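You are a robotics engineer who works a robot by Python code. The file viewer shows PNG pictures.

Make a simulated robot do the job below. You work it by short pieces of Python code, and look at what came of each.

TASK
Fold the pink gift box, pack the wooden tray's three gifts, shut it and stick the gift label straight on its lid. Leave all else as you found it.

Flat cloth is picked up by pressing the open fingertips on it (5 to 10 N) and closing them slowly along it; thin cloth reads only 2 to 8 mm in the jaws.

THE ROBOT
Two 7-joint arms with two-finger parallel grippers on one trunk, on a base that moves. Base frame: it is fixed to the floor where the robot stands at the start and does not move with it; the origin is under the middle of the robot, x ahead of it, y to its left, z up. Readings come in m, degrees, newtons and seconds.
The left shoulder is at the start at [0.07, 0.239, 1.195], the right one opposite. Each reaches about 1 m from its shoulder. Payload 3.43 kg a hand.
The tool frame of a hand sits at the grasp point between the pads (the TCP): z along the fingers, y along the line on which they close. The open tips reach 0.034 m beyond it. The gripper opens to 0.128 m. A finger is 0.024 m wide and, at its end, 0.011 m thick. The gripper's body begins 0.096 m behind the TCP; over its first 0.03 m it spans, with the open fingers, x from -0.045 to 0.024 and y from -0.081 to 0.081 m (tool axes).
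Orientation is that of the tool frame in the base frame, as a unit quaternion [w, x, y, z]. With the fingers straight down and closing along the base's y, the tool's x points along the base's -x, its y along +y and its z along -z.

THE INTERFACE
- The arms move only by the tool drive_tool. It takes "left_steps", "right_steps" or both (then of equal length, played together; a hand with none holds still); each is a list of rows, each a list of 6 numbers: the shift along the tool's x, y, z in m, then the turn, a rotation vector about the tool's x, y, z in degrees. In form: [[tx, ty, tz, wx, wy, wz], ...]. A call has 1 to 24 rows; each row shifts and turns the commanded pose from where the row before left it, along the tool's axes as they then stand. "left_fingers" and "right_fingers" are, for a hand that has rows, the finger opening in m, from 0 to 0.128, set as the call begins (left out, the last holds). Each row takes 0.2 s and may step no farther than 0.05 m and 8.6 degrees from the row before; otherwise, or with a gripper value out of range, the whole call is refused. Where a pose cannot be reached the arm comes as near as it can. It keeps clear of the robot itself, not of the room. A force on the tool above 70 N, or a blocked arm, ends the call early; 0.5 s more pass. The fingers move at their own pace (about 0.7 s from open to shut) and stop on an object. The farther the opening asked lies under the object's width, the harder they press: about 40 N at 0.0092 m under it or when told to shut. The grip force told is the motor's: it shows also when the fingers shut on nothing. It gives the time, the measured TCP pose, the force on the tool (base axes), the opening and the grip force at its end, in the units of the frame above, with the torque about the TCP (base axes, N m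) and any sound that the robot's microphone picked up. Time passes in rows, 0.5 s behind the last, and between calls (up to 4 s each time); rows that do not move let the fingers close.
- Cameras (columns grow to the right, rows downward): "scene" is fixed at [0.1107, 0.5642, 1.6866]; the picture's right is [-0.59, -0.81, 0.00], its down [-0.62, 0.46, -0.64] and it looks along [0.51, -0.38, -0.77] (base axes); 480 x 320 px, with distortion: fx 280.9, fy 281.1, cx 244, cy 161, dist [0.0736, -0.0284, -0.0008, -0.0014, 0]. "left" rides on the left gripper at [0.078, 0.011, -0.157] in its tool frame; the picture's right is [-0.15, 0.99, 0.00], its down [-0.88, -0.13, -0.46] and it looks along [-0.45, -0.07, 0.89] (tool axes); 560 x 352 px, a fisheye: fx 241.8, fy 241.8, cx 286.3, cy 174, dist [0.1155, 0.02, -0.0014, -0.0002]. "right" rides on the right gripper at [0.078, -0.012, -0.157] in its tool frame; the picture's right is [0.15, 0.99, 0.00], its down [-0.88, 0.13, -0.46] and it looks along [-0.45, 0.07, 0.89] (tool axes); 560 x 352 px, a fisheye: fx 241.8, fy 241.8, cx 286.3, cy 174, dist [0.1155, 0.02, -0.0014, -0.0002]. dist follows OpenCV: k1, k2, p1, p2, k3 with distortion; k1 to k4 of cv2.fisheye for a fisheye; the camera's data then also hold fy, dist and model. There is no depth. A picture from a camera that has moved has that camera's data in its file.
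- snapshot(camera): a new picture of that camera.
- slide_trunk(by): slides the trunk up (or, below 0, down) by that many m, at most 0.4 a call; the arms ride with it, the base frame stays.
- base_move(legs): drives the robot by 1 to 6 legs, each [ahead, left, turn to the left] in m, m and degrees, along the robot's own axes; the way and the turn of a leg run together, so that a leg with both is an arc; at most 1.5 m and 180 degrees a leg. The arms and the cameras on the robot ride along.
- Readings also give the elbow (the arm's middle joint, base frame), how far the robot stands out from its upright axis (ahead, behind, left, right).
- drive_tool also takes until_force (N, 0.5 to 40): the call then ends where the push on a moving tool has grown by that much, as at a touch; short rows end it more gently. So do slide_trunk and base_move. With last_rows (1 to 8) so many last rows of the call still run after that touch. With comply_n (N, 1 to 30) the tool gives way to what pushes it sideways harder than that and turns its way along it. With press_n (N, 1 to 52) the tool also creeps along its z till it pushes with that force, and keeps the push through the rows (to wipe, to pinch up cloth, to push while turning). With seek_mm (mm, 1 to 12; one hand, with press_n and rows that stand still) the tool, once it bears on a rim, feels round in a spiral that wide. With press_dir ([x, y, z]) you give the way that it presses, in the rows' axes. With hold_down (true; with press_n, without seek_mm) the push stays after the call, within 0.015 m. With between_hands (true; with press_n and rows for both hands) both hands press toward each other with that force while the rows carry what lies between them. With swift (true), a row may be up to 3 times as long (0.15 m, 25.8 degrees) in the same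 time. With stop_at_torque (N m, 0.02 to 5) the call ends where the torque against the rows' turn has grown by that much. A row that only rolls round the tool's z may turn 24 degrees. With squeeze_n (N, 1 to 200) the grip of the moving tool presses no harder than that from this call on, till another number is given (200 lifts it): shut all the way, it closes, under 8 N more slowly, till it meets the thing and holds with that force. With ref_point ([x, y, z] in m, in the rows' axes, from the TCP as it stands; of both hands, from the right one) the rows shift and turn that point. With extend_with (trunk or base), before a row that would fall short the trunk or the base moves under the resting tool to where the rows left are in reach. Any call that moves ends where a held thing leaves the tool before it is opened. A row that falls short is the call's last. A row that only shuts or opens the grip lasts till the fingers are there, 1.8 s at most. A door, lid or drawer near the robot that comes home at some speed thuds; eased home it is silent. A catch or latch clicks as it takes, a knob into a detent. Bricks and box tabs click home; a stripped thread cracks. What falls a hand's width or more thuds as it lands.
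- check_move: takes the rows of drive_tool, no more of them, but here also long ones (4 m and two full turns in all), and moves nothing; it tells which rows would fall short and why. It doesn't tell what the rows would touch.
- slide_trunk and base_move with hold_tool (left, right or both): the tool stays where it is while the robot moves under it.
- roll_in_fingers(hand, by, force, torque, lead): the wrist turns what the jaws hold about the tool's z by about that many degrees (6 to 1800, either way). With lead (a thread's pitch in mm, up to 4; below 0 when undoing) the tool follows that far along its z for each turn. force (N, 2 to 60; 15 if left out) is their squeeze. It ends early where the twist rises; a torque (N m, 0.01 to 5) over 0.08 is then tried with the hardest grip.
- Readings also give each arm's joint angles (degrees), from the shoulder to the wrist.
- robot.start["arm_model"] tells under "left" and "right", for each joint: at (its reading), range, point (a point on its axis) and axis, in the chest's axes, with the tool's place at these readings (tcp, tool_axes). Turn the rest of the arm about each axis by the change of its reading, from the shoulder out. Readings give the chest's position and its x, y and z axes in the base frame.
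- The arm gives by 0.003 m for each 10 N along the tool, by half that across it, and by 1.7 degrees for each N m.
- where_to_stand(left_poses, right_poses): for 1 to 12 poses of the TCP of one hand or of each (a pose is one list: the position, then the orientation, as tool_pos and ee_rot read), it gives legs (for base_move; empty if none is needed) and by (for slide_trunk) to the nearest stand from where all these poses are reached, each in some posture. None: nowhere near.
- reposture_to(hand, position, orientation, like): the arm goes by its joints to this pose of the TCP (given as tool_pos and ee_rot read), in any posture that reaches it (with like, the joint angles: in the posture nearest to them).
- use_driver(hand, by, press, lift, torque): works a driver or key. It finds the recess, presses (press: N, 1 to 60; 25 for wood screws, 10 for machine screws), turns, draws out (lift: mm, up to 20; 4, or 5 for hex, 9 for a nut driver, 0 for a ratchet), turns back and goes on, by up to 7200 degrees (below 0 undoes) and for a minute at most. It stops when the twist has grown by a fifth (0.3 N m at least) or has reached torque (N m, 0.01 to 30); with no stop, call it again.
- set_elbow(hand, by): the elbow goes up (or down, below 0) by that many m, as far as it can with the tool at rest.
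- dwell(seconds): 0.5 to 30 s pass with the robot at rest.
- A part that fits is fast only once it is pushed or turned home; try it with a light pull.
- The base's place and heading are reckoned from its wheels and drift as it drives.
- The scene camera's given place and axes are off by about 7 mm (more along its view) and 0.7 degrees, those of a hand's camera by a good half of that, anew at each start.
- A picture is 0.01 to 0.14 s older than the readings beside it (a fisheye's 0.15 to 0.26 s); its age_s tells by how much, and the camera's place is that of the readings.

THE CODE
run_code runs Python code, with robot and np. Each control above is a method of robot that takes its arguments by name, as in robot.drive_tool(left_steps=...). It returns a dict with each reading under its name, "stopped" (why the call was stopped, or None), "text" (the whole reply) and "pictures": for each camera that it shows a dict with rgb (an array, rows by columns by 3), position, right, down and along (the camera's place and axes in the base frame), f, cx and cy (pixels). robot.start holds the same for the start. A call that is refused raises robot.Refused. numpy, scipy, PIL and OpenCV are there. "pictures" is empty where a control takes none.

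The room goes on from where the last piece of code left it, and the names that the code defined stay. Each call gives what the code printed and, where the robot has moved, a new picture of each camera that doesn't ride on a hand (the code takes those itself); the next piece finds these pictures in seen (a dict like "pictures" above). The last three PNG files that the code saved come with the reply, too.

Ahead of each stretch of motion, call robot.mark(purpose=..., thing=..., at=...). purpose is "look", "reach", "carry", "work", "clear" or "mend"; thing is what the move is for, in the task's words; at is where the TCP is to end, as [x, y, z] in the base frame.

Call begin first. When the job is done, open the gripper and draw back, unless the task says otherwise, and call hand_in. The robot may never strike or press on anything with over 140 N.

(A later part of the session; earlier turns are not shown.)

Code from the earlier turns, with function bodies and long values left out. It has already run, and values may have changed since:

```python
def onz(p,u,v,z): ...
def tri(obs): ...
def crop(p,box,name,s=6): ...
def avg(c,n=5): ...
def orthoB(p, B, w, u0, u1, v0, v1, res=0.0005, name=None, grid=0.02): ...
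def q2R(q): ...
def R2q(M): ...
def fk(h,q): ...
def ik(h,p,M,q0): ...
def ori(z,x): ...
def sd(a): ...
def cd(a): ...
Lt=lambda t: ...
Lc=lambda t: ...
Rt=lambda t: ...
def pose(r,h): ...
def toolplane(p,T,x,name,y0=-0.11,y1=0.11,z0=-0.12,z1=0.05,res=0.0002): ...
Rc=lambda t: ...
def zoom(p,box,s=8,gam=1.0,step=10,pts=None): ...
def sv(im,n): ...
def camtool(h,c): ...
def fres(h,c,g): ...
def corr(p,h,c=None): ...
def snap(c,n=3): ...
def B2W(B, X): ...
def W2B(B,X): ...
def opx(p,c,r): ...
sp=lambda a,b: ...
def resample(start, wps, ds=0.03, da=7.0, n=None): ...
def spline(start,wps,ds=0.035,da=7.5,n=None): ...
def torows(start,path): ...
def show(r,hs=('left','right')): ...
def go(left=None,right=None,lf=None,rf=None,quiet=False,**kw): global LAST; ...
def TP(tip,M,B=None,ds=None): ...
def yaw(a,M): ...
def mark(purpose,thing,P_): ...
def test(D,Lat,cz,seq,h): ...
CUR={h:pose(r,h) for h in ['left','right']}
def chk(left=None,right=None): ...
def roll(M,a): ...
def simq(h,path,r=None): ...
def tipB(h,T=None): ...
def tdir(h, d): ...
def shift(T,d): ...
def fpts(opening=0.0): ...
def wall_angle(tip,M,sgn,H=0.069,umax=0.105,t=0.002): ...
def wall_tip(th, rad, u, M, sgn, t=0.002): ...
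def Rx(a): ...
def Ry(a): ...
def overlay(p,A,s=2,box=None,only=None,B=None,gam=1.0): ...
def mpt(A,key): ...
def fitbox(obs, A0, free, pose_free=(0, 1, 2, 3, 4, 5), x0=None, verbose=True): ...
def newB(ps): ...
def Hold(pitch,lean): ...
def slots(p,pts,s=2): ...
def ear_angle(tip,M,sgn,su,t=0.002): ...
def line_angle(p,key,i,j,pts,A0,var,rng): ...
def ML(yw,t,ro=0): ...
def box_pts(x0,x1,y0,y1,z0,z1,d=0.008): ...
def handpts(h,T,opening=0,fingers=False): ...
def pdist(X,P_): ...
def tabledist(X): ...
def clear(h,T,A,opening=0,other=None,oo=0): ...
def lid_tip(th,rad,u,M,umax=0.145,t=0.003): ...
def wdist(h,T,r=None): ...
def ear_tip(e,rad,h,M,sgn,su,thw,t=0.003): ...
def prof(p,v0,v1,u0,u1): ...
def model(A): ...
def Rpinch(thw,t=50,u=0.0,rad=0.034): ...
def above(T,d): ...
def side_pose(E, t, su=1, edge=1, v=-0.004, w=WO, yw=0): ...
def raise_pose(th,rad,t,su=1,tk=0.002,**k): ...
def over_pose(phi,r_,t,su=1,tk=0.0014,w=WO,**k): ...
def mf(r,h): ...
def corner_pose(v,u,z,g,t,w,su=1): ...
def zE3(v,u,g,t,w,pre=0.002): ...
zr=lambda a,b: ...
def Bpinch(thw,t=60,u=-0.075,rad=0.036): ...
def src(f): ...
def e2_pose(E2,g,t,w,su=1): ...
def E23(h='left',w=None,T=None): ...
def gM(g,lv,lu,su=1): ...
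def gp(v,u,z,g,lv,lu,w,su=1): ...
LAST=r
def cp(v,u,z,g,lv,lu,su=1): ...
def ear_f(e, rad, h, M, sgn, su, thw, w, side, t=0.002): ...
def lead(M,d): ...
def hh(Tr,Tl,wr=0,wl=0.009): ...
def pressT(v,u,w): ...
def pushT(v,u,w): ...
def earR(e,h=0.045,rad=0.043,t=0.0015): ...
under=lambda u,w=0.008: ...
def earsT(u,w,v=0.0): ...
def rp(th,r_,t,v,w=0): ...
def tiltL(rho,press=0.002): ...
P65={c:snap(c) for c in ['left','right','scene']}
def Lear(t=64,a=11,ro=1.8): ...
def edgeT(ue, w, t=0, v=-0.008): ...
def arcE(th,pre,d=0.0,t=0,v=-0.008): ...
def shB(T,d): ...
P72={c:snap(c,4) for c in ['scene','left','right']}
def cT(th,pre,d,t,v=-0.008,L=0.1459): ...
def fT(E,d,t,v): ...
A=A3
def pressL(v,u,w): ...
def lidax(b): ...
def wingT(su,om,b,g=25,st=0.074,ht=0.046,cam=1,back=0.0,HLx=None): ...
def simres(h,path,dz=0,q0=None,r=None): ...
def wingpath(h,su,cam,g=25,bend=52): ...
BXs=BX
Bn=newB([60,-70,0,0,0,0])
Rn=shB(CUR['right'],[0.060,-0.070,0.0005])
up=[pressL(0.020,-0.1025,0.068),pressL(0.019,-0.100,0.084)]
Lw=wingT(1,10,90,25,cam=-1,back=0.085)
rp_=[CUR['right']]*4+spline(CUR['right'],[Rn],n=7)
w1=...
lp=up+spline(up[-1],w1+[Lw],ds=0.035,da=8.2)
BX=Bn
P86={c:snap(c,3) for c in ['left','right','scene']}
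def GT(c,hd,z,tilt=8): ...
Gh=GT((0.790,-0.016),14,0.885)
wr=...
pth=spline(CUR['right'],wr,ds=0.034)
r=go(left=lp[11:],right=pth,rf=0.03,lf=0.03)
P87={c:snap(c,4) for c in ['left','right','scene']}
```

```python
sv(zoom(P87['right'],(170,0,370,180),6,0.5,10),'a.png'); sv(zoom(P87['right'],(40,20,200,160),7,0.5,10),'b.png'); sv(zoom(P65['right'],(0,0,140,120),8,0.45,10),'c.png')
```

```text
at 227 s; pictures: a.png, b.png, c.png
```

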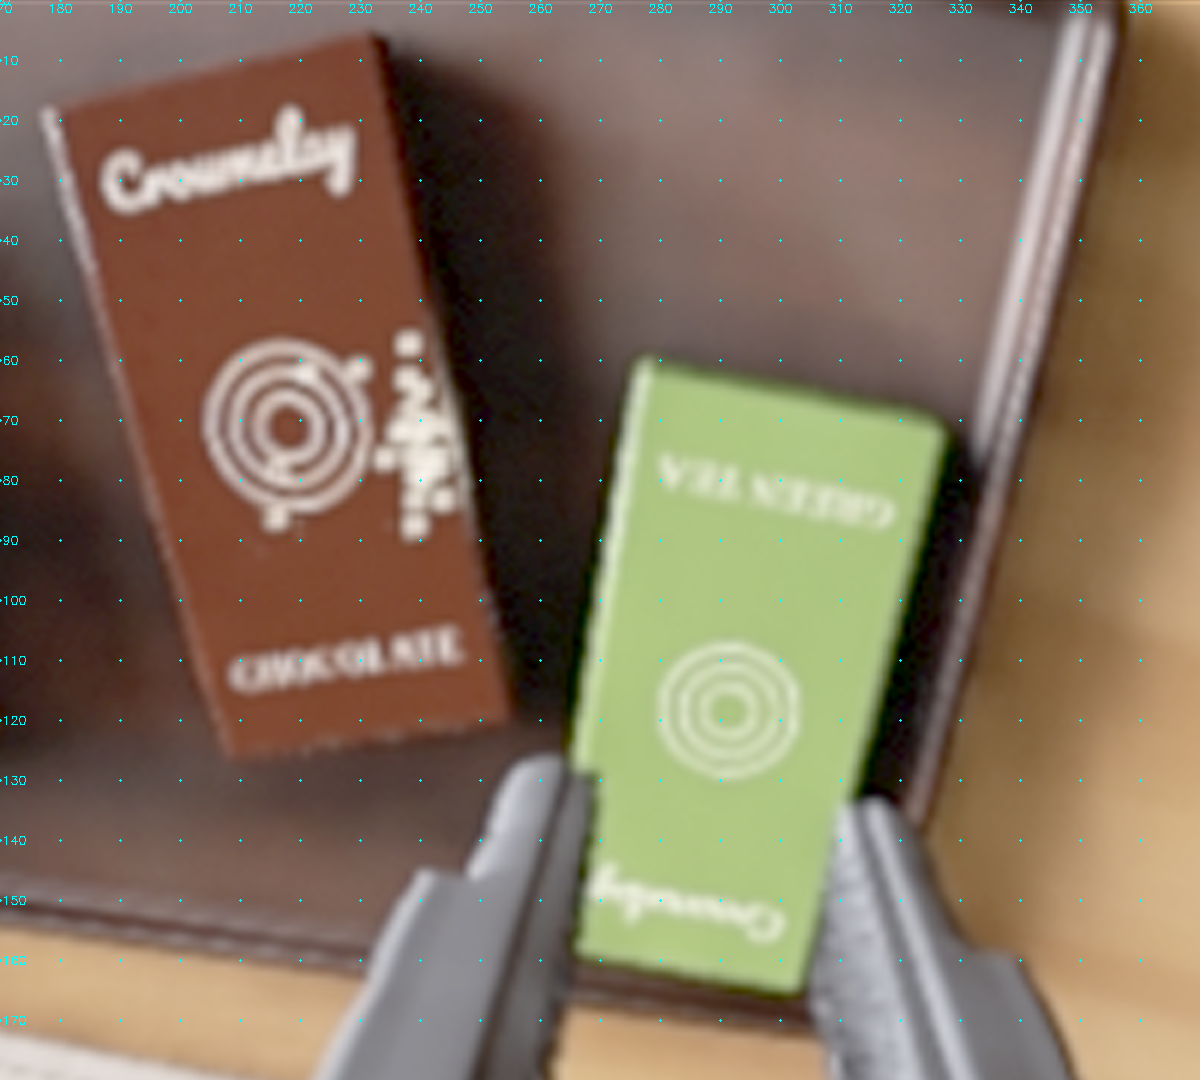

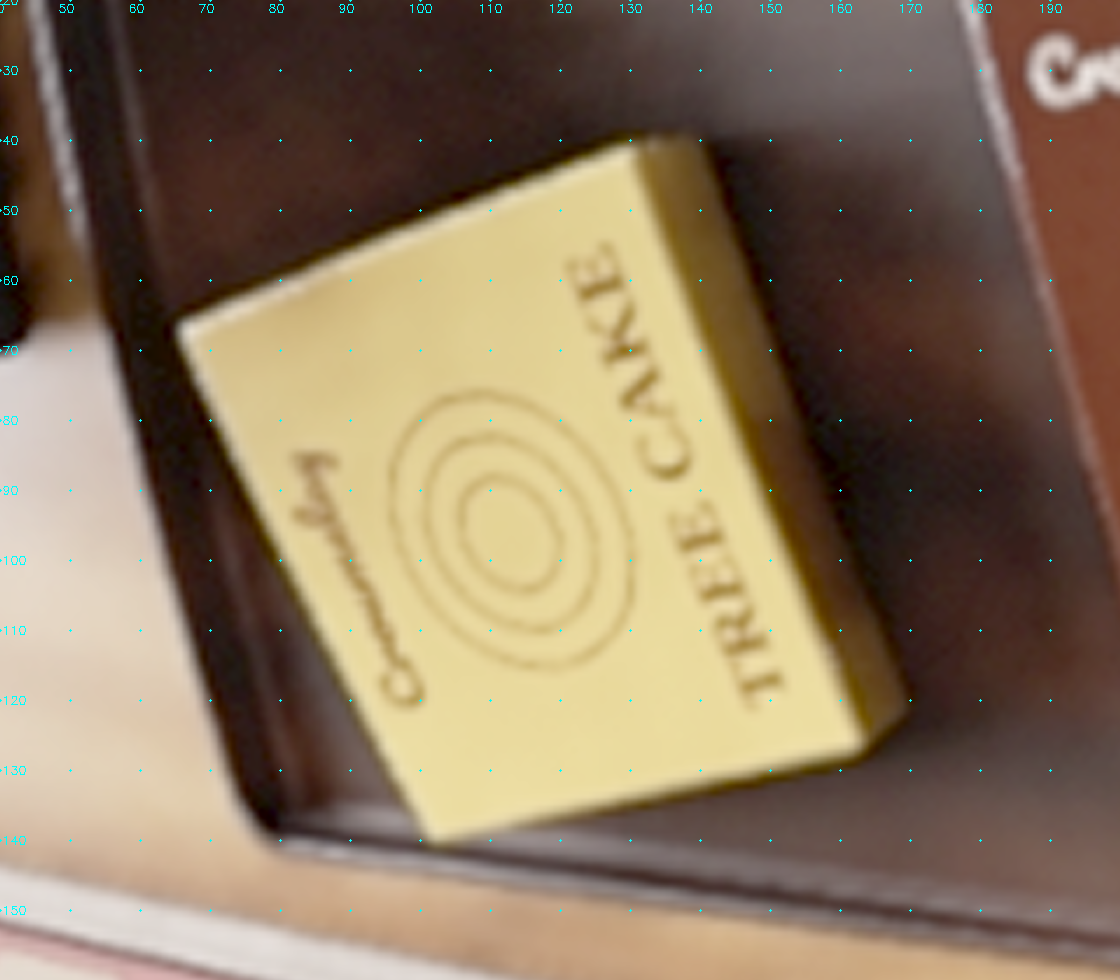

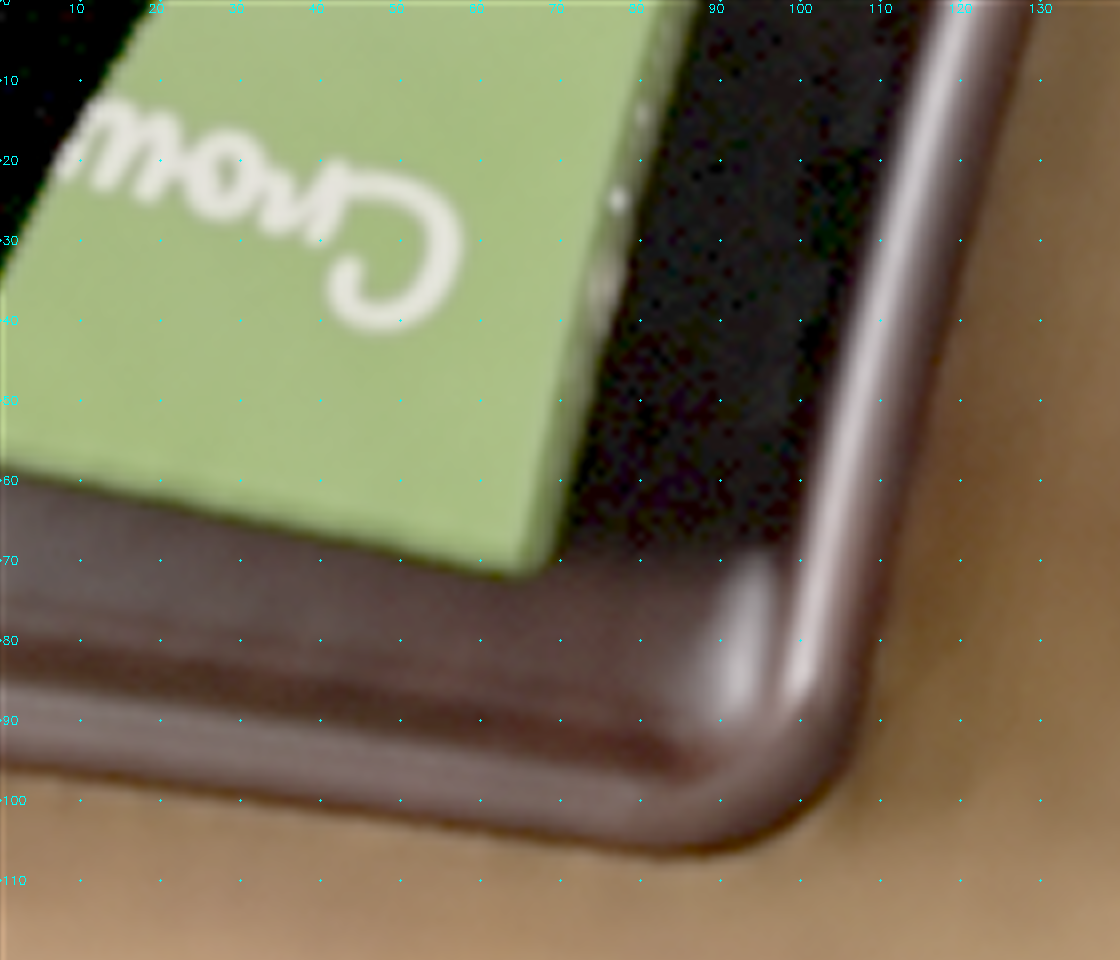

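```python
p=P87['right']; q=P65['right']; l_=P72['left']; s_=P72['scene']
for nm,o in [('G corner',[(p,303.3,165.3),(q,67,71.5)]),('C of text',[(p,297,154),(q,48,31)]),('Y nL',[(p,163.3,127.3),(l_,371,16.3),(s_,269.5,110.3)]),('Y nR',[(p,131,40.5),(l_,412,14.3),(s_,288.5,114.7)]),('Y nRb',[(p,140,39.3),(l_,411,22)]),
  ('B nR',[(p,232.5,5.5),(l_,430,35.3)]),('B fR',[(p,178,18),(l_,421.5,24.7)]),('G nR',[(p,327.7,70),(l_,404.7,53.5)]),('G fR',[(p,276.5,59.3),(l_,407,40.3)])]:
    X,e=tri(o); print(nm,np.round(X,4),np.round(np.array(e)*1000,1))
def rect(p,c,z):
    X=np.array([onz(p,u,v,z)[:2] for u,v in c]); e1=(X[1]-X[0]+X[2]-X[3])/2; e2=(X[3]-X[0]+X[2]-X[1])/2
    print(z,'c',np.round(X.mean(0),4),'e1',round(np.linalg.norm(e1),4),round(np.degrees(np.arctan2(e1[1],e1[0])),1),'e2',round(np.linalg.norm(e2),4),round(np.degrees(np.arctan2(e2[1],e2[0]))-90,1)); return X
for z in (0.815,0.819):
    G=rect(p,[(276.5,59.3),(261.5,159),(303.5,165.5),(328,70)],z)
    Bq=rect(p,[(177.5,18),(208,126.5),(255.5,119.5),(233,5.3)],z)
    n=np.array([-sd(14),cd(14)]); c=G.mean(0)
    print('G edge',(G-c)@n,'rim in/out',[round((onz(p,u,v,z)[:2]-c)@n,4) for u,v in [(331,90),(335.3,90),(325,120),(329,120),(339,50),(345.5,50)]],[round((onz(q,u,v,z)[:2]-c)@n,4) for u,v in [(75,45),(103,50),(115,50)]],'brown',np.round((Bq-c)@n,4),np.round((Bq-c)@np.array([cd(14),sd(14)]),4))
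for z in (0.825,0.83): Y=rect(p,[(65,66),(101.7,140.5),(163.5,127.5),(131,40.3)],z)
print(onz(p,140,39.3,0.805),onz(p,170,121.5,0.805),onz(p,163.5,127.5,0.828))
```

```text
G corner [0.8459 0.025  0.8162] [0.6 0.6]
C of text [0.8349 0.0122 0.8158] [0.7 0.7]
Y nL [ 0.8567 -0.1414  0.8234] [1.  2.8 3.6]
Y nR [ 0.7765 -0.1904  0.8244] [1.6 1.4 1.7]
Y nRb [ 0.7773 -0.1894  0.8065] [0.7 0.7]
B nR [ 0.717  -0.1026  0.817 ] [0.5 0.5]
B fR [ 0.7441 -0.1477  0.8191] [1.4 1.4]
G nR [7.383e-01 6.000e-04 8.173e-01] [1.3 1.3]
G fR [ 0.7482 -0.0481  0.8209] [1.5 1.5]
0.815 c [ 0.7976 -0.0114] e1 0.113 12.5 e2 0.0504 12.5
0.815 c [ 0.779 -0.098] e1 0.1135 30.0 e2 0.0546 30.2
G edge [-0.02375945 -0.02660527  0.02361969  0.02674502] rim in/out [np.float64(0.0342), np.float64(0.0384), np.float64(0.0354), np.float64(0.0397), np.float64(0.0329), np.float64(0.0389)] [np.float64(0.0253), np.float64(0.0364), np.float64(0.0412)] brown [-0.1215 -0.0901 -0.0378 -0.069 ] [-0.0861  0.0234  0.0077 -0.1009]
0.819 c [ 0.7961 -0.012 ] e1 0.1111 12.5 e2 0.0495 12.5
0.819 c [ 0.7778 -0.0972] e1 0.1116 30.0 e2 0.0537 30.2
G edge [-0.02336569 -0.02616435  0.02322825  0.02630179] rim in/out [np.float64(0.0336), np.float64(0.0378), np.float64(0.0349), np.float64(0.039), np.float64(0.0323), np.float64(0.0383)] [np.float64(0.0256), np.float64(0.0364), np.float64(0.0411)] brown [-0.1195 -0.0886 -0.0372 -0.0679] [-0.0847  0.023   0.0076 -0.0993]
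0.825 c [ 0.8402 -0.2043] e1 0.0949 31.2 e2 0.094 31.1
0.83 c [ 0.8374 -0.201 ] e1 0.0929 31.2 e2 0.092 31.1
[ 0.7769849  -0.19033363  0.805     ] [ 0.85847381 -0.14078547  0.805     ] [ 0.85472754 -0.13857905  0.828     ]
at 227 s; pictures: none, as the robot has not moved
```

```python
cB=(0.7784,-0.0976)
Tg=GT(cB,30.1,0.8092,6)
pth=spline(CUR['right'],[GT((0.778,-0.088),28,0.858,6),GT((0.7776,-0.098),30.1,0.828,6),Tg],ds=0.022)
print(len(pth)); chk(right=pth)
mark('reach','brown gift bar',Tg)
r=go(right=pth,rf=0.070)
P88={c:snap(c,2) for c in ['right']}
sv(zoom(P88['right'],(120,0,460,260),3,0.6,20),'a.png')
```

```text
6
every row is in reach
t 229.2 stopped: None
right tip(v,u,w) [-238.  -444.8    7.1] z [ 0.1  0.  -1. ] F [ 0.1 -0.7  0.2] M [-0.02  0.02  0.  ] w 0.0702 0.1 q [  57.   94.  -79.  127. -106.   66. -140.] err [1.9 0.1 0.9] 0.5
  | right joints allow a turn about the tool's z of: [310.0, -30.0]
  | stops so far: 1, the hardest at 73 N
at 229 s; pictures: scene, a.png
```

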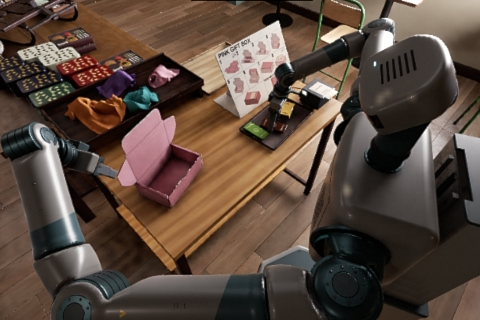

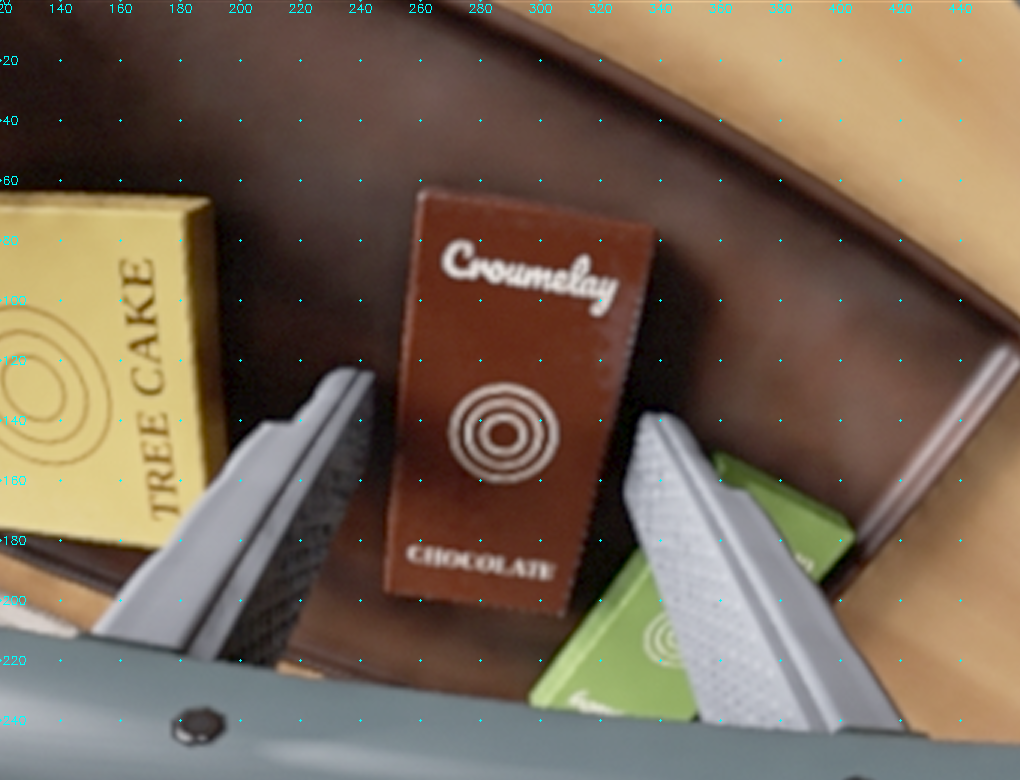

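```python
p8=P88['right']
print(tri([(P87['right'],217.5,71.5),(p8,288,145)]))
Bq=rect(p8,[(260,62),(248,197),(309.5,204.5),(339,75.5)],0.8165)
Tg2=(Tg[0]+[0,0,-0.001],Tg[1])
mark('reach','brown gift bar',Tg2)
r=go(right=[Tg2]*4,rf=0.0,squeeze_n=16)
def BT_(v,u,w,tilt=6,yw=0):
    X=B2W(BX,[v,u,w]); return GT(X[:2],np.degrees(BX[1])+yw,X[2],tilt)
t,M=pose(r,'right'); tip=t+0.034*M[:,2]; off=(Bq.mean(0)-tip[:2])@np.array([cd(30.1),sd(30.1)]); print('bar centre ahead of tip',off,'tip z',tip[2])
def carry(u,vend,wend,tilt,src):
    up1=(CUR['right'][0]+[0,0,0.035],CUR['right'][1])
    return spline(CUR['right'],[up1,src,BT_(-0.045,-0.16,0.118,tilt),BT_(-0.018,u-0.035,0.112,tilt),BT_(vend-0.006,u,0.085,tilt),BT_(vend-0.001,u,0.05,tilt),BT_(vend,u,0.02,tilt)],ds=0.034)+[BT_(vend,u,0.5*(0.02+wend)-0.002,tilt),BT_(vend,u,wend,tilt)]
pth=carry(0.036,0.002-off-0.0015,0.0035,6,GT((0.775,-0.03),29,0.895,6))
print(len(pth))
for T in pth[8:]: print(np.round(tipB('right',T)*1000),clear('right',T,A,0.054,CUR['left'],0.03))
chk(right=pth)
```

```text
(array([ 0.77819052, -0.09792844,  0.81712529]), [0.0009225078549289621, 0.0009225078549292136])
0.8165 c [ 0.7766 -0.0984] e1 0.1128 30.5 e2 0.0543 30.0
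t 230.3 stopped: None
right tip(v,u,w) [-239.3 -446.1    5.7] z [ 0.1   0.01 -1.  ] F [-0.9 -0.3  0.4] M [-0.05  0.13 -0.05] w 0.0543 15.1 q [  57.   95.  -80.  126. -106.   66. -141.] err [ 0.7 -1.4  0.5] 0.5
  | left_mean force: [-0.24, 0.41, 0.2]
  | right_mean force: [0.08, -0.42, 0.12]
  | right joints allow a turn about the tool's z of: [310.0, -30.0]
  | stops so far: 1, the hardest at 73 N
bar centre ahead of tip -0.002344408208652688 tip z 0.808665475099053
22
[-100. -240.  115.] body: wR 153 tuck 154 lid 159 | fing: oR 107 F 110 FR 111 | hands 343
[ -79. -212.  117.] body: tuck 122 lid 130 wR 131 | fing: oR 82 F 86 FR 86 | hands 311
[ -59. -184.  118.] body: tuck 95 lid 107 wR 109 | fing: oR 61 F 64 FR 65 | hands 279
[ -43. -155.  118.] body: tuck 77 lid 92 wR 95 | fing: oR 48 iR 50 FR 52 | hands 248
[ -33. -123.  118.] body: tuck 68 lid 84 wR 87 | fing: iR 47 oR 48 FR 51 | hands 215
[-29. -88. 117.] body: tuck 64 lid 80 wR 83 | fing: oR 47 iR 48 FR 51 | hands 180
[-27. -53. 116.] body: tuck 62 lid 78 wR 81 | fing: iR 46 oR 48 FR 50 | hands 145
[-24. -19. 114.] body: tuck 58 lid 74 wR 77 | fing: F 57 iR 60 oR 65 | hands 111
[-14.  11. 109.] body: tuck 49 lid 64 wL 68 | fing: F 60 iL 64 lid 69 | hands 80
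[-3. 36. 87.] body: tuck 38 lid 42 wL 44 | fing: iL 30 oL 37 FL 38 | hands 52
[ 2. 36. 54.] body: wL 30 lid 34 tuck 35 | fing: iL 25 BL 29 FL 29 | hands 52
[ 3. 36. 20.] body: wL 29 lid 33 tuck 37 | fing: base 19 iL 19 table 21 | hands 58
[ 3. 36. 10.] body: wL 29 lid 33 tuck 38 | fing: base 9 table 11 iL 19 | hands 62
[ 3. 36.  3.] body: wL 29 lid 33 tuck 39 | fing: base 3 table 5 iL 19 | hands 65
every row is in reach
at 230 s; pictures: scene
```

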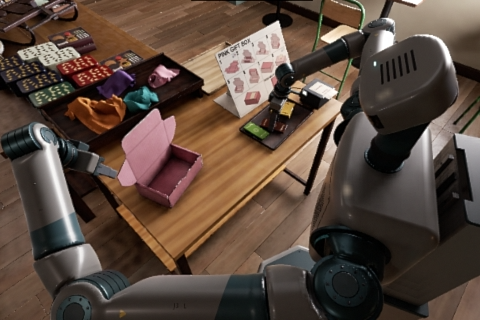

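```python
pth[-1]=BT_(0.0028,0.036,0.0022,6)
mark('carry','brown gift bar',pth[-1])
r=go(right=pth)
P89={c:snap(c,3) for c in ['right','left']}
sv(overlay(P89['right'],A,3,(120,0,460,260),gam=0.6),'a.png'); sv(overlay(P89['left'],A,6,(180,70,330,220),gam=0.6),'b.png')
```

```text
t 235.0 stopped: None
right tip(v,u,w) [ 5.4 37.7  4.7] z [ 0.1   0.01 -0.99] F [-0.2  1.9  2.4] M [-0.01  0.12 -0.06] w 0.0543 15.0 q [  73.   20.  -81.   87. -112.   90. -109.] err [2.7 1.6 2.5] 0.4
  | right joints allow a turn about the tool's z of: [300.0, -60.0]
  | stops so far: 1, the hardest at 73 N
at 235 s; pictures: scene, a.png, b.png
```

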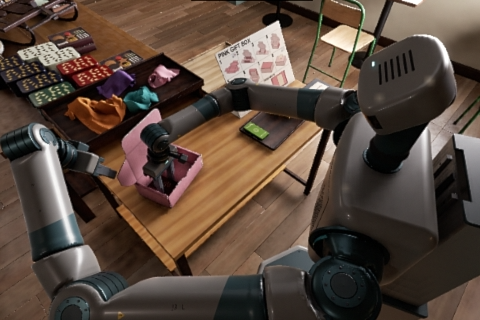

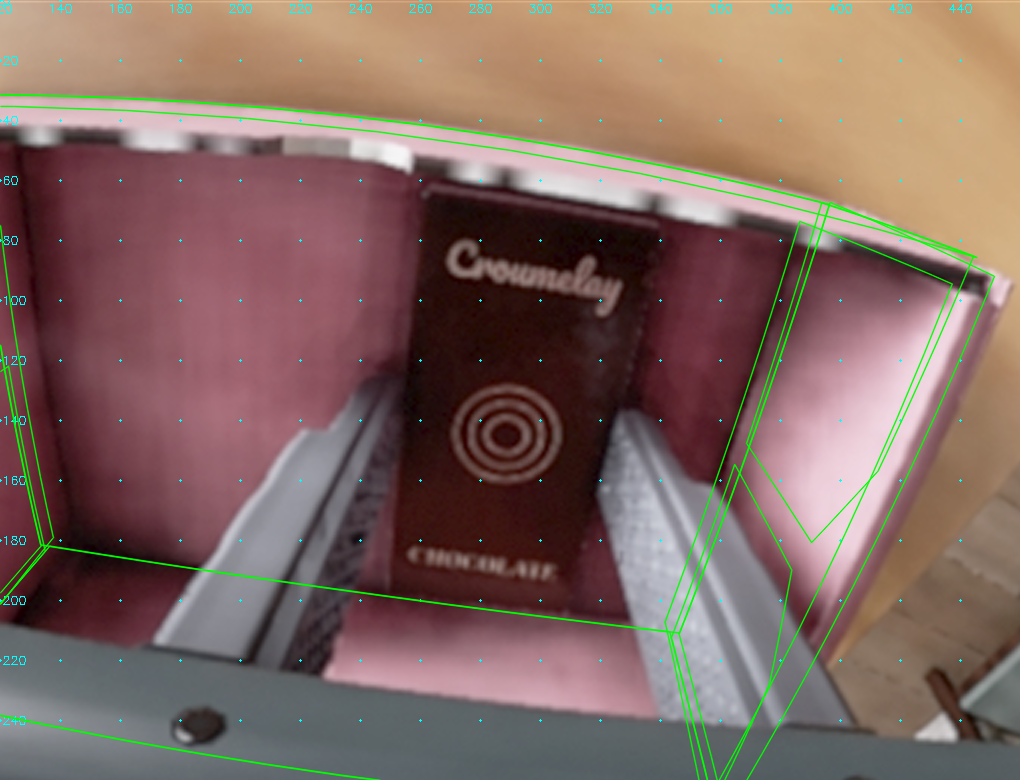

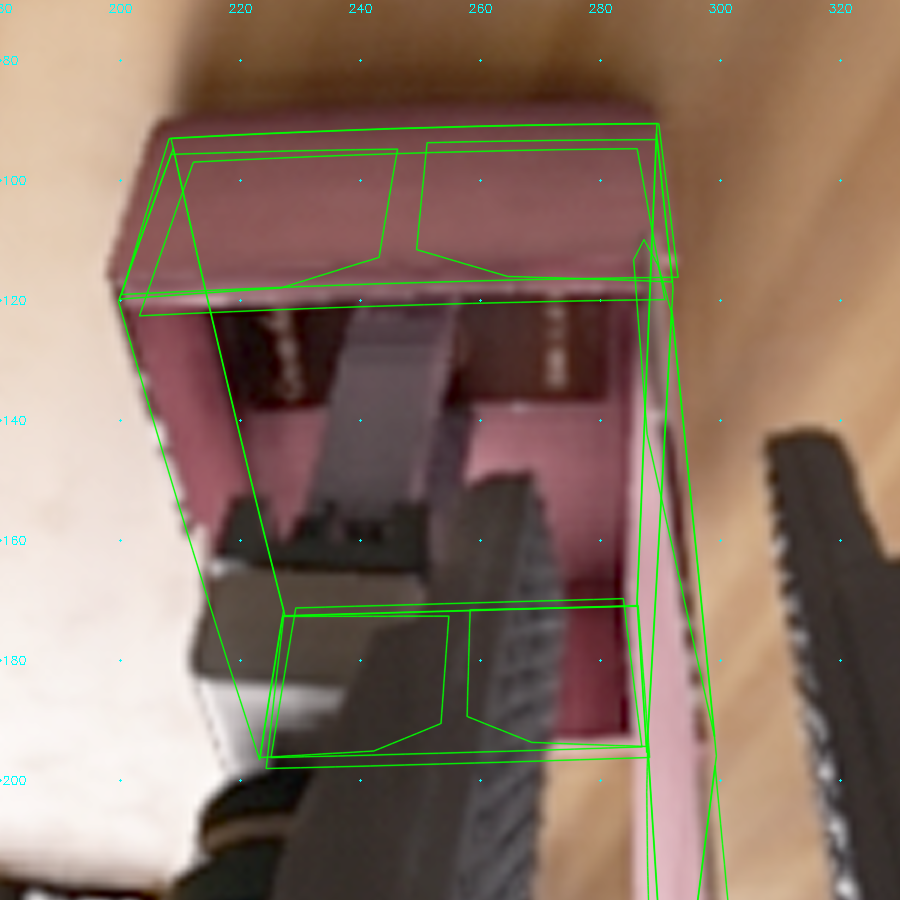

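```python
G=rect(P87['right'],[(276.5,59.3),(261.5,159),(303.5,165.5),(328,70)],0.8168); cG=G.mean(0)
print(np.round(onz(P88['right'],405.5,176.5,0.8168),4),np.round(onz(P88['right'],360,156,0.8168),4),np.round(G,4))
nG=np.array([-sd(12.5),cd(12.5)]); fG=np.array([cd(12.5),sd(12.5)])
WG=0.066
c1=cG+nG*(0.0272-WG/2)+fG*0.002
T1=GT(c1,12.5,0.8135,2)
wps=[BT_(0.003,0.036,0.045),BT_(-0.004,0.028,0.092),BT_(-0.04,-0.10,0.112),GT(c1+[-0.003,0.10],18,0.895,4),GT(c1+[0,0.012],13,0.858,2),GT(c1,12.5,0.828,2)]
pth=[CUR['right']]+spline(CUR['right'],wps,ds=0.036)+[GT(c1,12.5,0.819,2),T1,T1]
print(len(pth))
for T in pth[:9]: print(np.round(tipB('right',T)*1000),clear('right',T,A,WG,CUR['left'],0.03))
chk(right=pth)
mark('reach','green gift bar',T1)
r=go(right=pth,rf=WG)
P90={c:snap(c,3) for c in ['right','left']}
sv(zoom(P90['right'],(200,40,420,230),5,0.5,10),'a.png'); sv(overlay(P90['left'],A,6,(180,70,330,220),gam=0.6),'b.png')
t,M=pose(r,'right'); tip=t+0.034*M[:,2]; print(tip,(tip[:2]-cG)@nG,(tip[:2]-cG)@fG)
```

```text
0.8168 c [ 0.7969 -0.0117] e1 0.1121 12.5 e2 0.05 12.5
[ 0.736  -0.0013  0.8168] [ 0.7486 -0.0477  0.8168] [[ 7.473e-01 -4.830e-02]
 [ 8.573e-01 -2.380e-02]
 [ 8.460e-01  2.470e-02]
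 [ 7.370e-01  8.000e-04]]
20
[ 3. 36.  2.] body: wL 29 lid 33 tuck 39 | fing: base 2 table 3 iL 13 | hands 66
[ 3. 36. 38.] body: wL 28 lid 32 tuck 35 | fing: iL 18 BL 23 FL 23 | hands 56
[-0. 33. 78.] body: tuck 35 lid 37 wL 37 | fing: iL 24 oL 30 FL 31 | hands 55
[-7. 21. 96.] body: tuck 41 lid 50 wL 53 | fing: iL 43 oL 49 FL 50 | hands 67
[-14.  -9. 104.] body: tuck 48 lid 60 wR 64 | fing: F 57 iR 58 FR 63 | hands 98
[-23. -49. 109.] body: tuck 58 lid 71 wR 74 | fing: iR 39 oR 41 FR 44 | hands 140
[-35. -89. 112.] body: tuck 70 lid 82 wR 85 | fing: oR 43 iR 46 FR 48 | hands 181
[ -51. -121.  112.] body: tuck 83 lid 94 wR 97 | fing: iR 42 F 43 oR 45 | hands 216
[ -67. -154.  110.] body: tuck 97 lid 105 wR 108 | fing: oR 40 iR 42 F 42 | hands 251
every row is in reach
t 239.6 stopped: None
right tip(v,u,w) [-181.7 -384.5   11.1] z [ 0.03 -0.01 -1.  ] F [-1.1 -1.1  2. ] M [0.1  0.02 0.05] w 0.0662 0.1 q [  59.   80.  -74.  122. -104.   79. -117.] err [ 1.2 -0.8  0.6] 0.2
  | right joints allow a turn about the tool's z of: [290.0, -50.0]
  | stops so far: 1, the hardest at 73 N
[ 0.80147357 -0.0171128   0.81411747] -0.0063195081771340615 0.0032725824272296293
at 240 s; pictures: scene, a.png, b.png
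```

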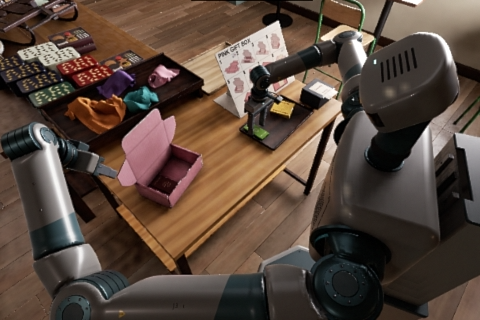

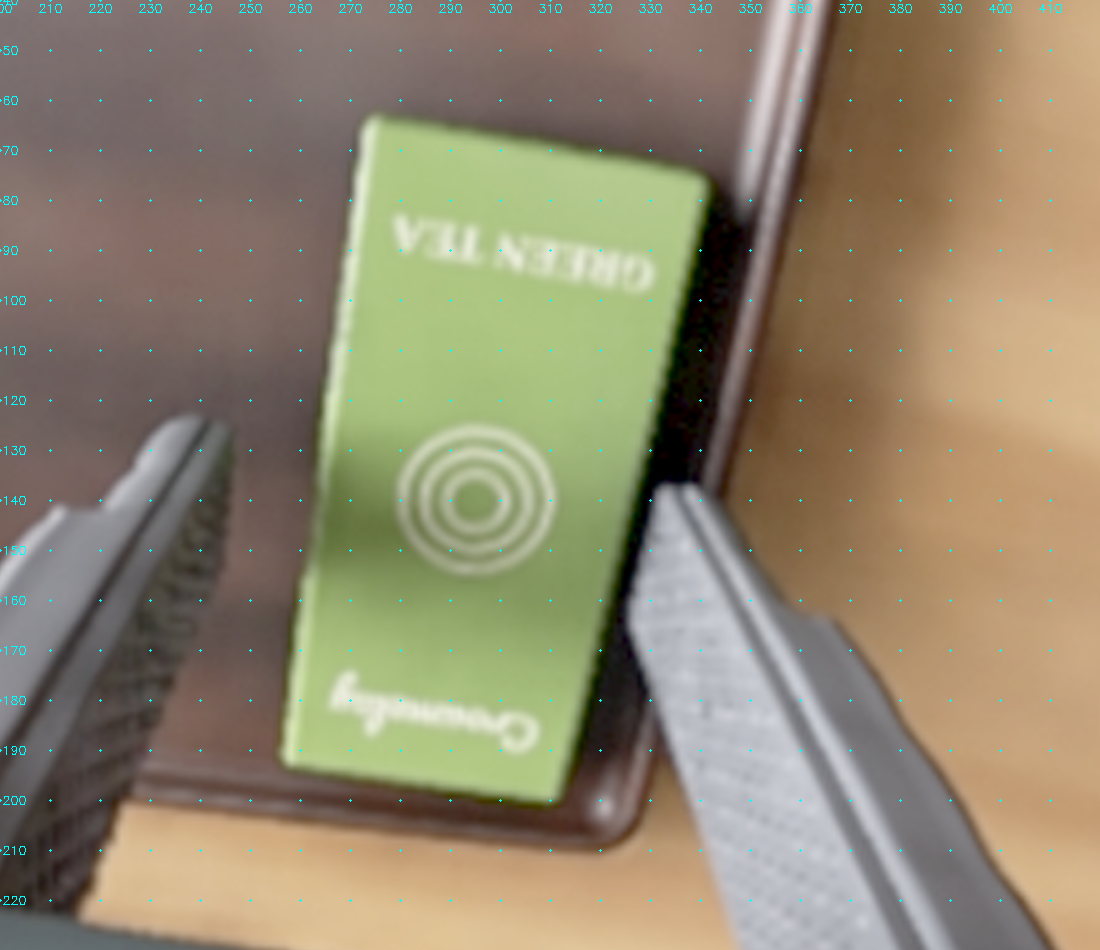

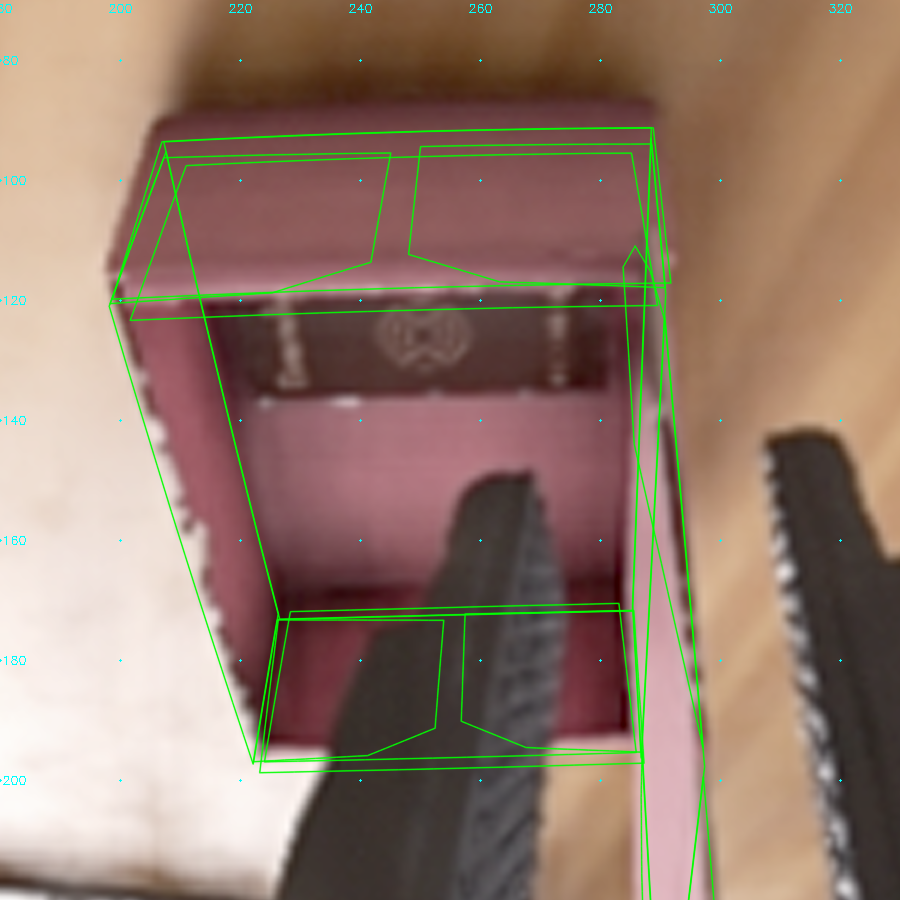

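```python
c2=c1-nG*0.009-fG*0.001
pth=[GT(c1-nG*0.003,12.5,0.8128,2.5),GT(c1-nG*0.006,12.5,0.8105,3.5),GT(c2,12.5,0.8082,4.5)]
mark('reach','green gift bar',pth[-1])
r=go(right=pth)
if abs(r['right_wrist_force'][2])<8:
    r=go(right=[pth[-1]]*4,rf=0.0,squeeze_n=16)
P91={c:snap(c,3) for c in ['right']}
sv(zoom(P91['right'],(200,40,420,230),5,0.5,10),'a.png')
```

```text
t 240.5 stopped: None
right tip(v,u,w) [-181.8 -387.9   10.6] z [ 0.09  0.   -1.  ] F [ 2.7  4.9 11.2] M [ 0.66 -0.11 -0.08] w 0.0669 3.3 q [  58.   83.  -74.  123. -106.   75. -117.] err [4.  3.4 5.4] 1.5
  | right joints allow a turn about the tool's z of: [290.0, -50.0]
  | stops so far: 1, the hardest at 73 N
at 241 s; pictures: scene, a.png
```

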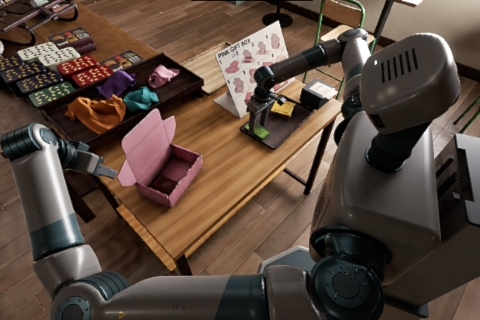

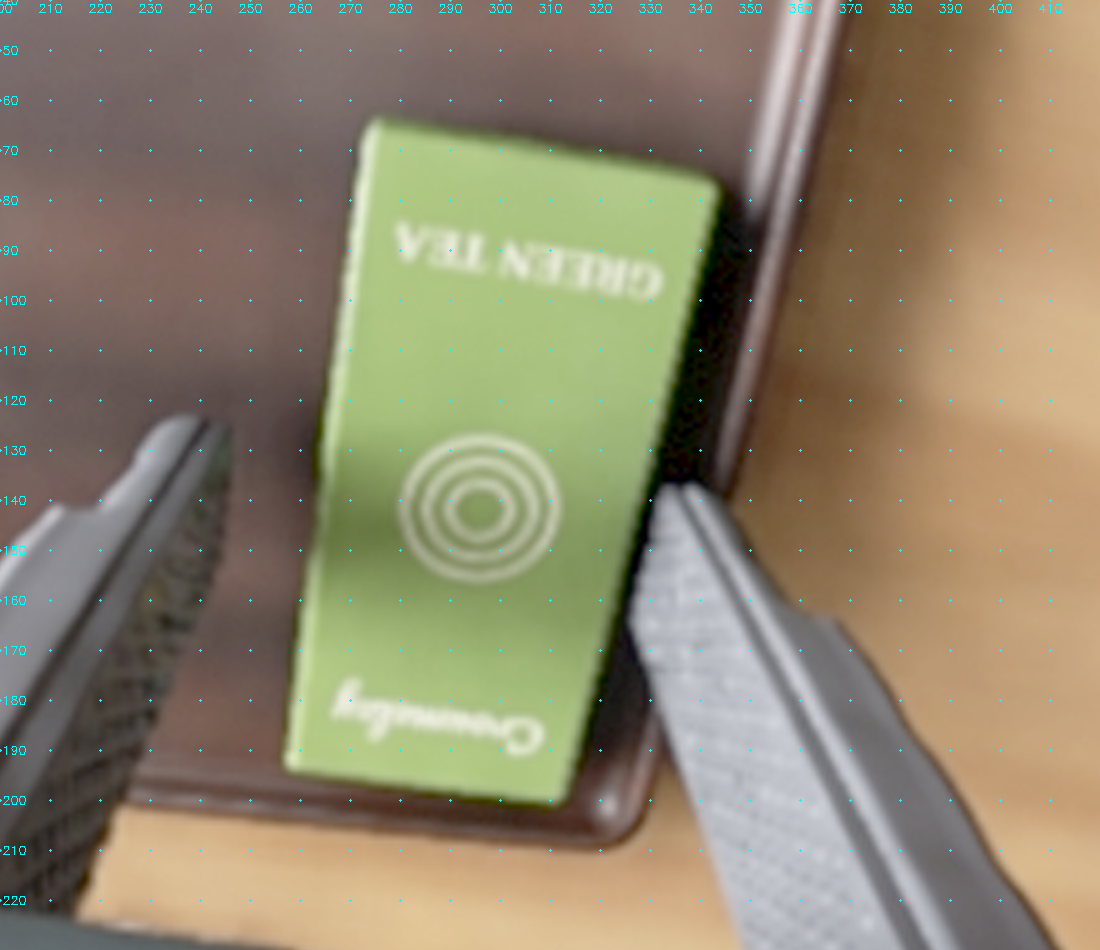

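```python
t,M=pose(LAST,'right'); tip=t+0.034*M[:,2]; print(tip,(tip[:2]-cG)@nG,(tip[:2]-cG)@fG)
c3=tip[:2]-fG*0.0035+nG*0.0005
pth=[GT(c3,12.5,0.8138,3),GT(c3-nG*0.004,12.5,0.8138,3),GT(c3-nG*0.009,12.5,0.8136,3.5),GT(c3-nG*0.0095,12.5,0.8108,4),GT(c3-nG*0.0095,12.5,0.8082,4.5)]
mark('mend','green gift bar',pth[-1])
r=go(right=pth)
if abs(r['right_wrist_force'][2])<6:
    r=go(right=[pth[-1]]*4,rf=0.0,squeeze_n=16)
P91={c:snap(c,3) for c in ['right']}
sv(zoom(P91['right'],(200,40,420,230),5,0.5,10),'a.png')
```

```text
[ 0.80291317 -0.02016969  0.81362319] -0.009615519223785408 0.004016431600152341
t 241.9 stopped: None
right tip(v,u,w) [-186.9 -395.9    3.9] z [ 0.07 -0.02 -1.  ] F [ 0.7  0.1 -0.4] M [-0.   -0.01 -0.01] w 0.0663 0.1 q [  57.   83.  -75.  123. -107.   76. -117.] err [ 1.  -0.2 -1.3] 0.5
  | right joints allow a turn about the tool's z of: [290.0, -50.0]
  | stops so far: 1, the hardest at 73 N
t 243.6 stopped: None
right tip(v,u,w) [-186.  -396.7    5.6] z [ 0.07 -0.02 -1.  ] F [0.3 0.2 0.9] M [-0.03  0.01 -0.01] w 0.0492 15.8 q [  57.   83.  -75.  123. -107.   76. -117.] err [ 1.8 -1.1  0.4] 0.4
  | left_mean force: [-0.19, 0.05, -0.01]
  | right_mean force: [-0.2, -0.01, 0.09]
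  | right joints allow a turn about the tool's z of: [290.0, -50.0]
  | stops so far: 1, the hardest at 73 N
at 244 s; pictures: scene, a.png
```

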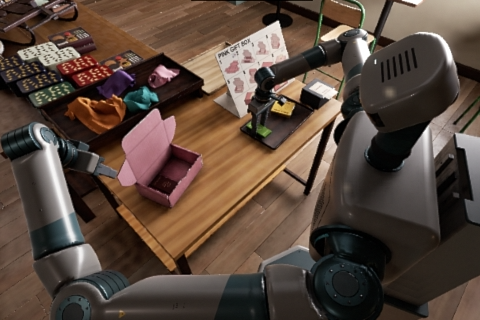

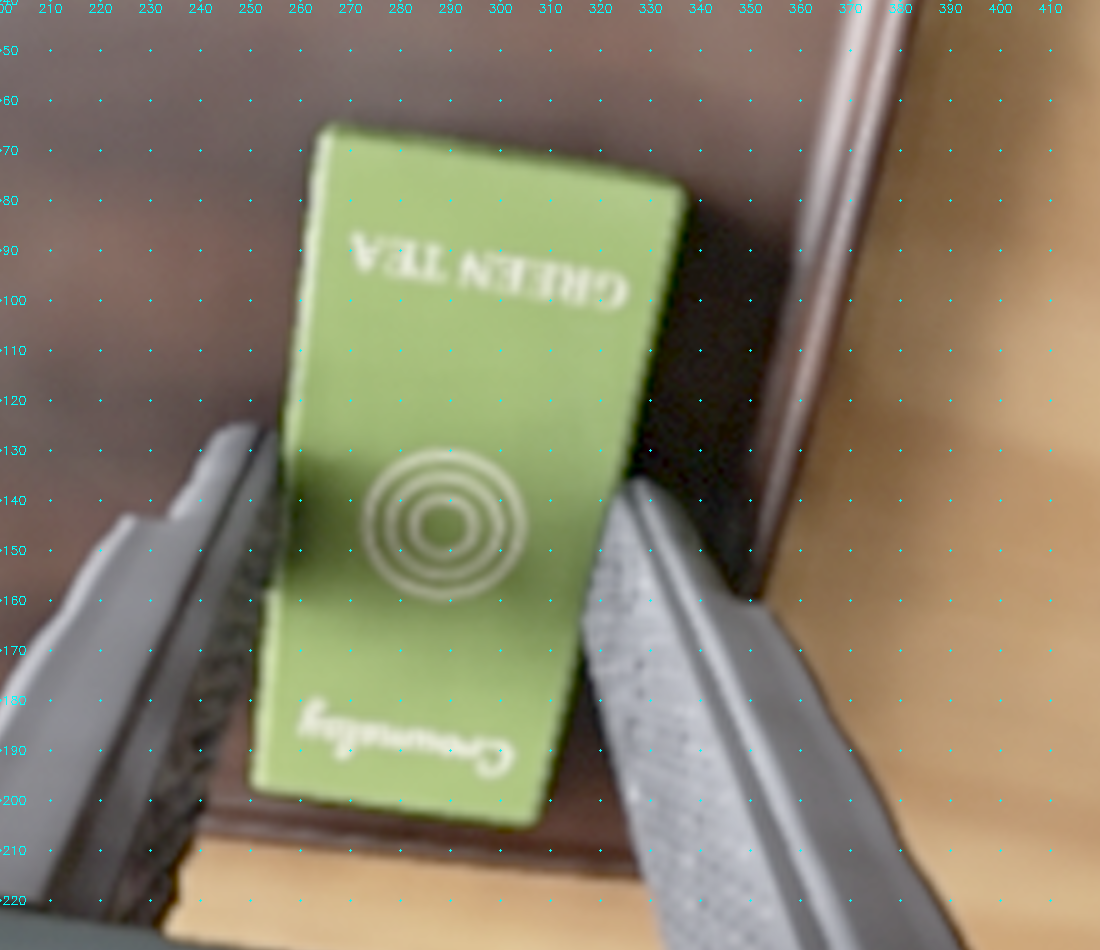

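```python
Gq=rect(P91['right'],[(264.5,64.3),(250,198),(307.5,205.5),(337.5,77)],0.8168)
t,M=pose(LAST,'right'); tip=t+0.034*M[:,2]; off=(Gq.mean(0)-tip[:2])@fG; print(off,tip)
pth=carry(-0.035,0.0005-off-0.002,0.0016,4.5,GT((0.79,0.04),15,0.895,4.5))
print(len(pth))
for T in pth[6:]: print(np.round(tipB('right',T)*1000),clear('right',T,A,0.05,CUR['left'],0.03))
chk(right=pth)
mark('carry','green gift bar',pth[-1])
r=go(right=pth)
P92={c:snap(c,3) for c in ['right','left']}
sv(overlay(P92['right'],A,3,(120,0,460,260),gam=0.6),'a.png'); sv(overlay(P92['left'],A,6,(180,70,330,220),gam=0.6),'b.png')
```

```text
0.8168 c [ 0.799  -0.0299] e1 0.1102 12.5 e2 0.0502 12.2
-0.004195996153727782 [ 0.80330229 -0.02986812  0.80858914]
18
[-101. -240.  112.] body: wR 143 tuck 147 lid 151 | fing: oR 109 F 112 FR 113 | hands 344
[ -80. -213.  115.] body: tuck 116 wR 123 lid 124 | fing: oR 84 F 87 FR 88 | hands 312
[ -60. -185.  117.] body: tuck 90 lid 102 wR 104 | fing: oR 62 F 66 FR 66 | hands 280
[ -43. -156.  118.] body: tuck 74 lid 89 wR 91 | fing: oR 49 iR 51 FR 53 | hands 248
[ -32. -123.  117.] body: tuck 63 lid 79 wR 82 | fing: iR 46 oR 47 FR 50 | hands 214
[-24. -90. 114.] body: tuck 55 lid 71 wR 74 | fing: oR 44 iR 46 FR 49 | hands 180
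[-14. -60. 109.] body: tuck 45 lid 60 wR 63 | fing: iR 38 oR 40 FR 43 | hands 148
[ -3. -35.  86.] body: tuck 35 lid 39 wR 41 | fing: iR 32 oR 39 FR 40 | hands 123
[  1. -35.  54.] body: wR 30 lid 30 tuck 31 | fing: iR 29 FR 32 BR 32 | hands 123
[  3. -35.  20.] body: wR 29 lid 29 tuck 33 | fing: base 20 table 22 iR 23 | hands 128
[  3. -35.   9.] body: lid 29 wR 29 tuck 34 | fing: base 9 table 10 iR 22 | hands 130
[  3. -35.   2.] body: lid 29 wR 29 tuck 34 | fing: base 1 table 3 iR 22 | hands 132
every row is in reach
t 247.6 stopped: None
right tip(v,u,w) [  4.5 -34.    2.4] z [ 0.08  0.   -1.  ] F [0.4 0.1 3.1] M [-0.06 -0.    0.02] w 0.0492 15.4 q [  71.   28.  -79.   91. -111.   90. -114.] err [1.8 0.9 0.8] 0.1
  | right joints allow a turn about the tool's z of: [300.0, -60.0]
  | stops so far: 1, the hardest at 73 N
at 248 s; pictures: scene, a.png, b.png
```

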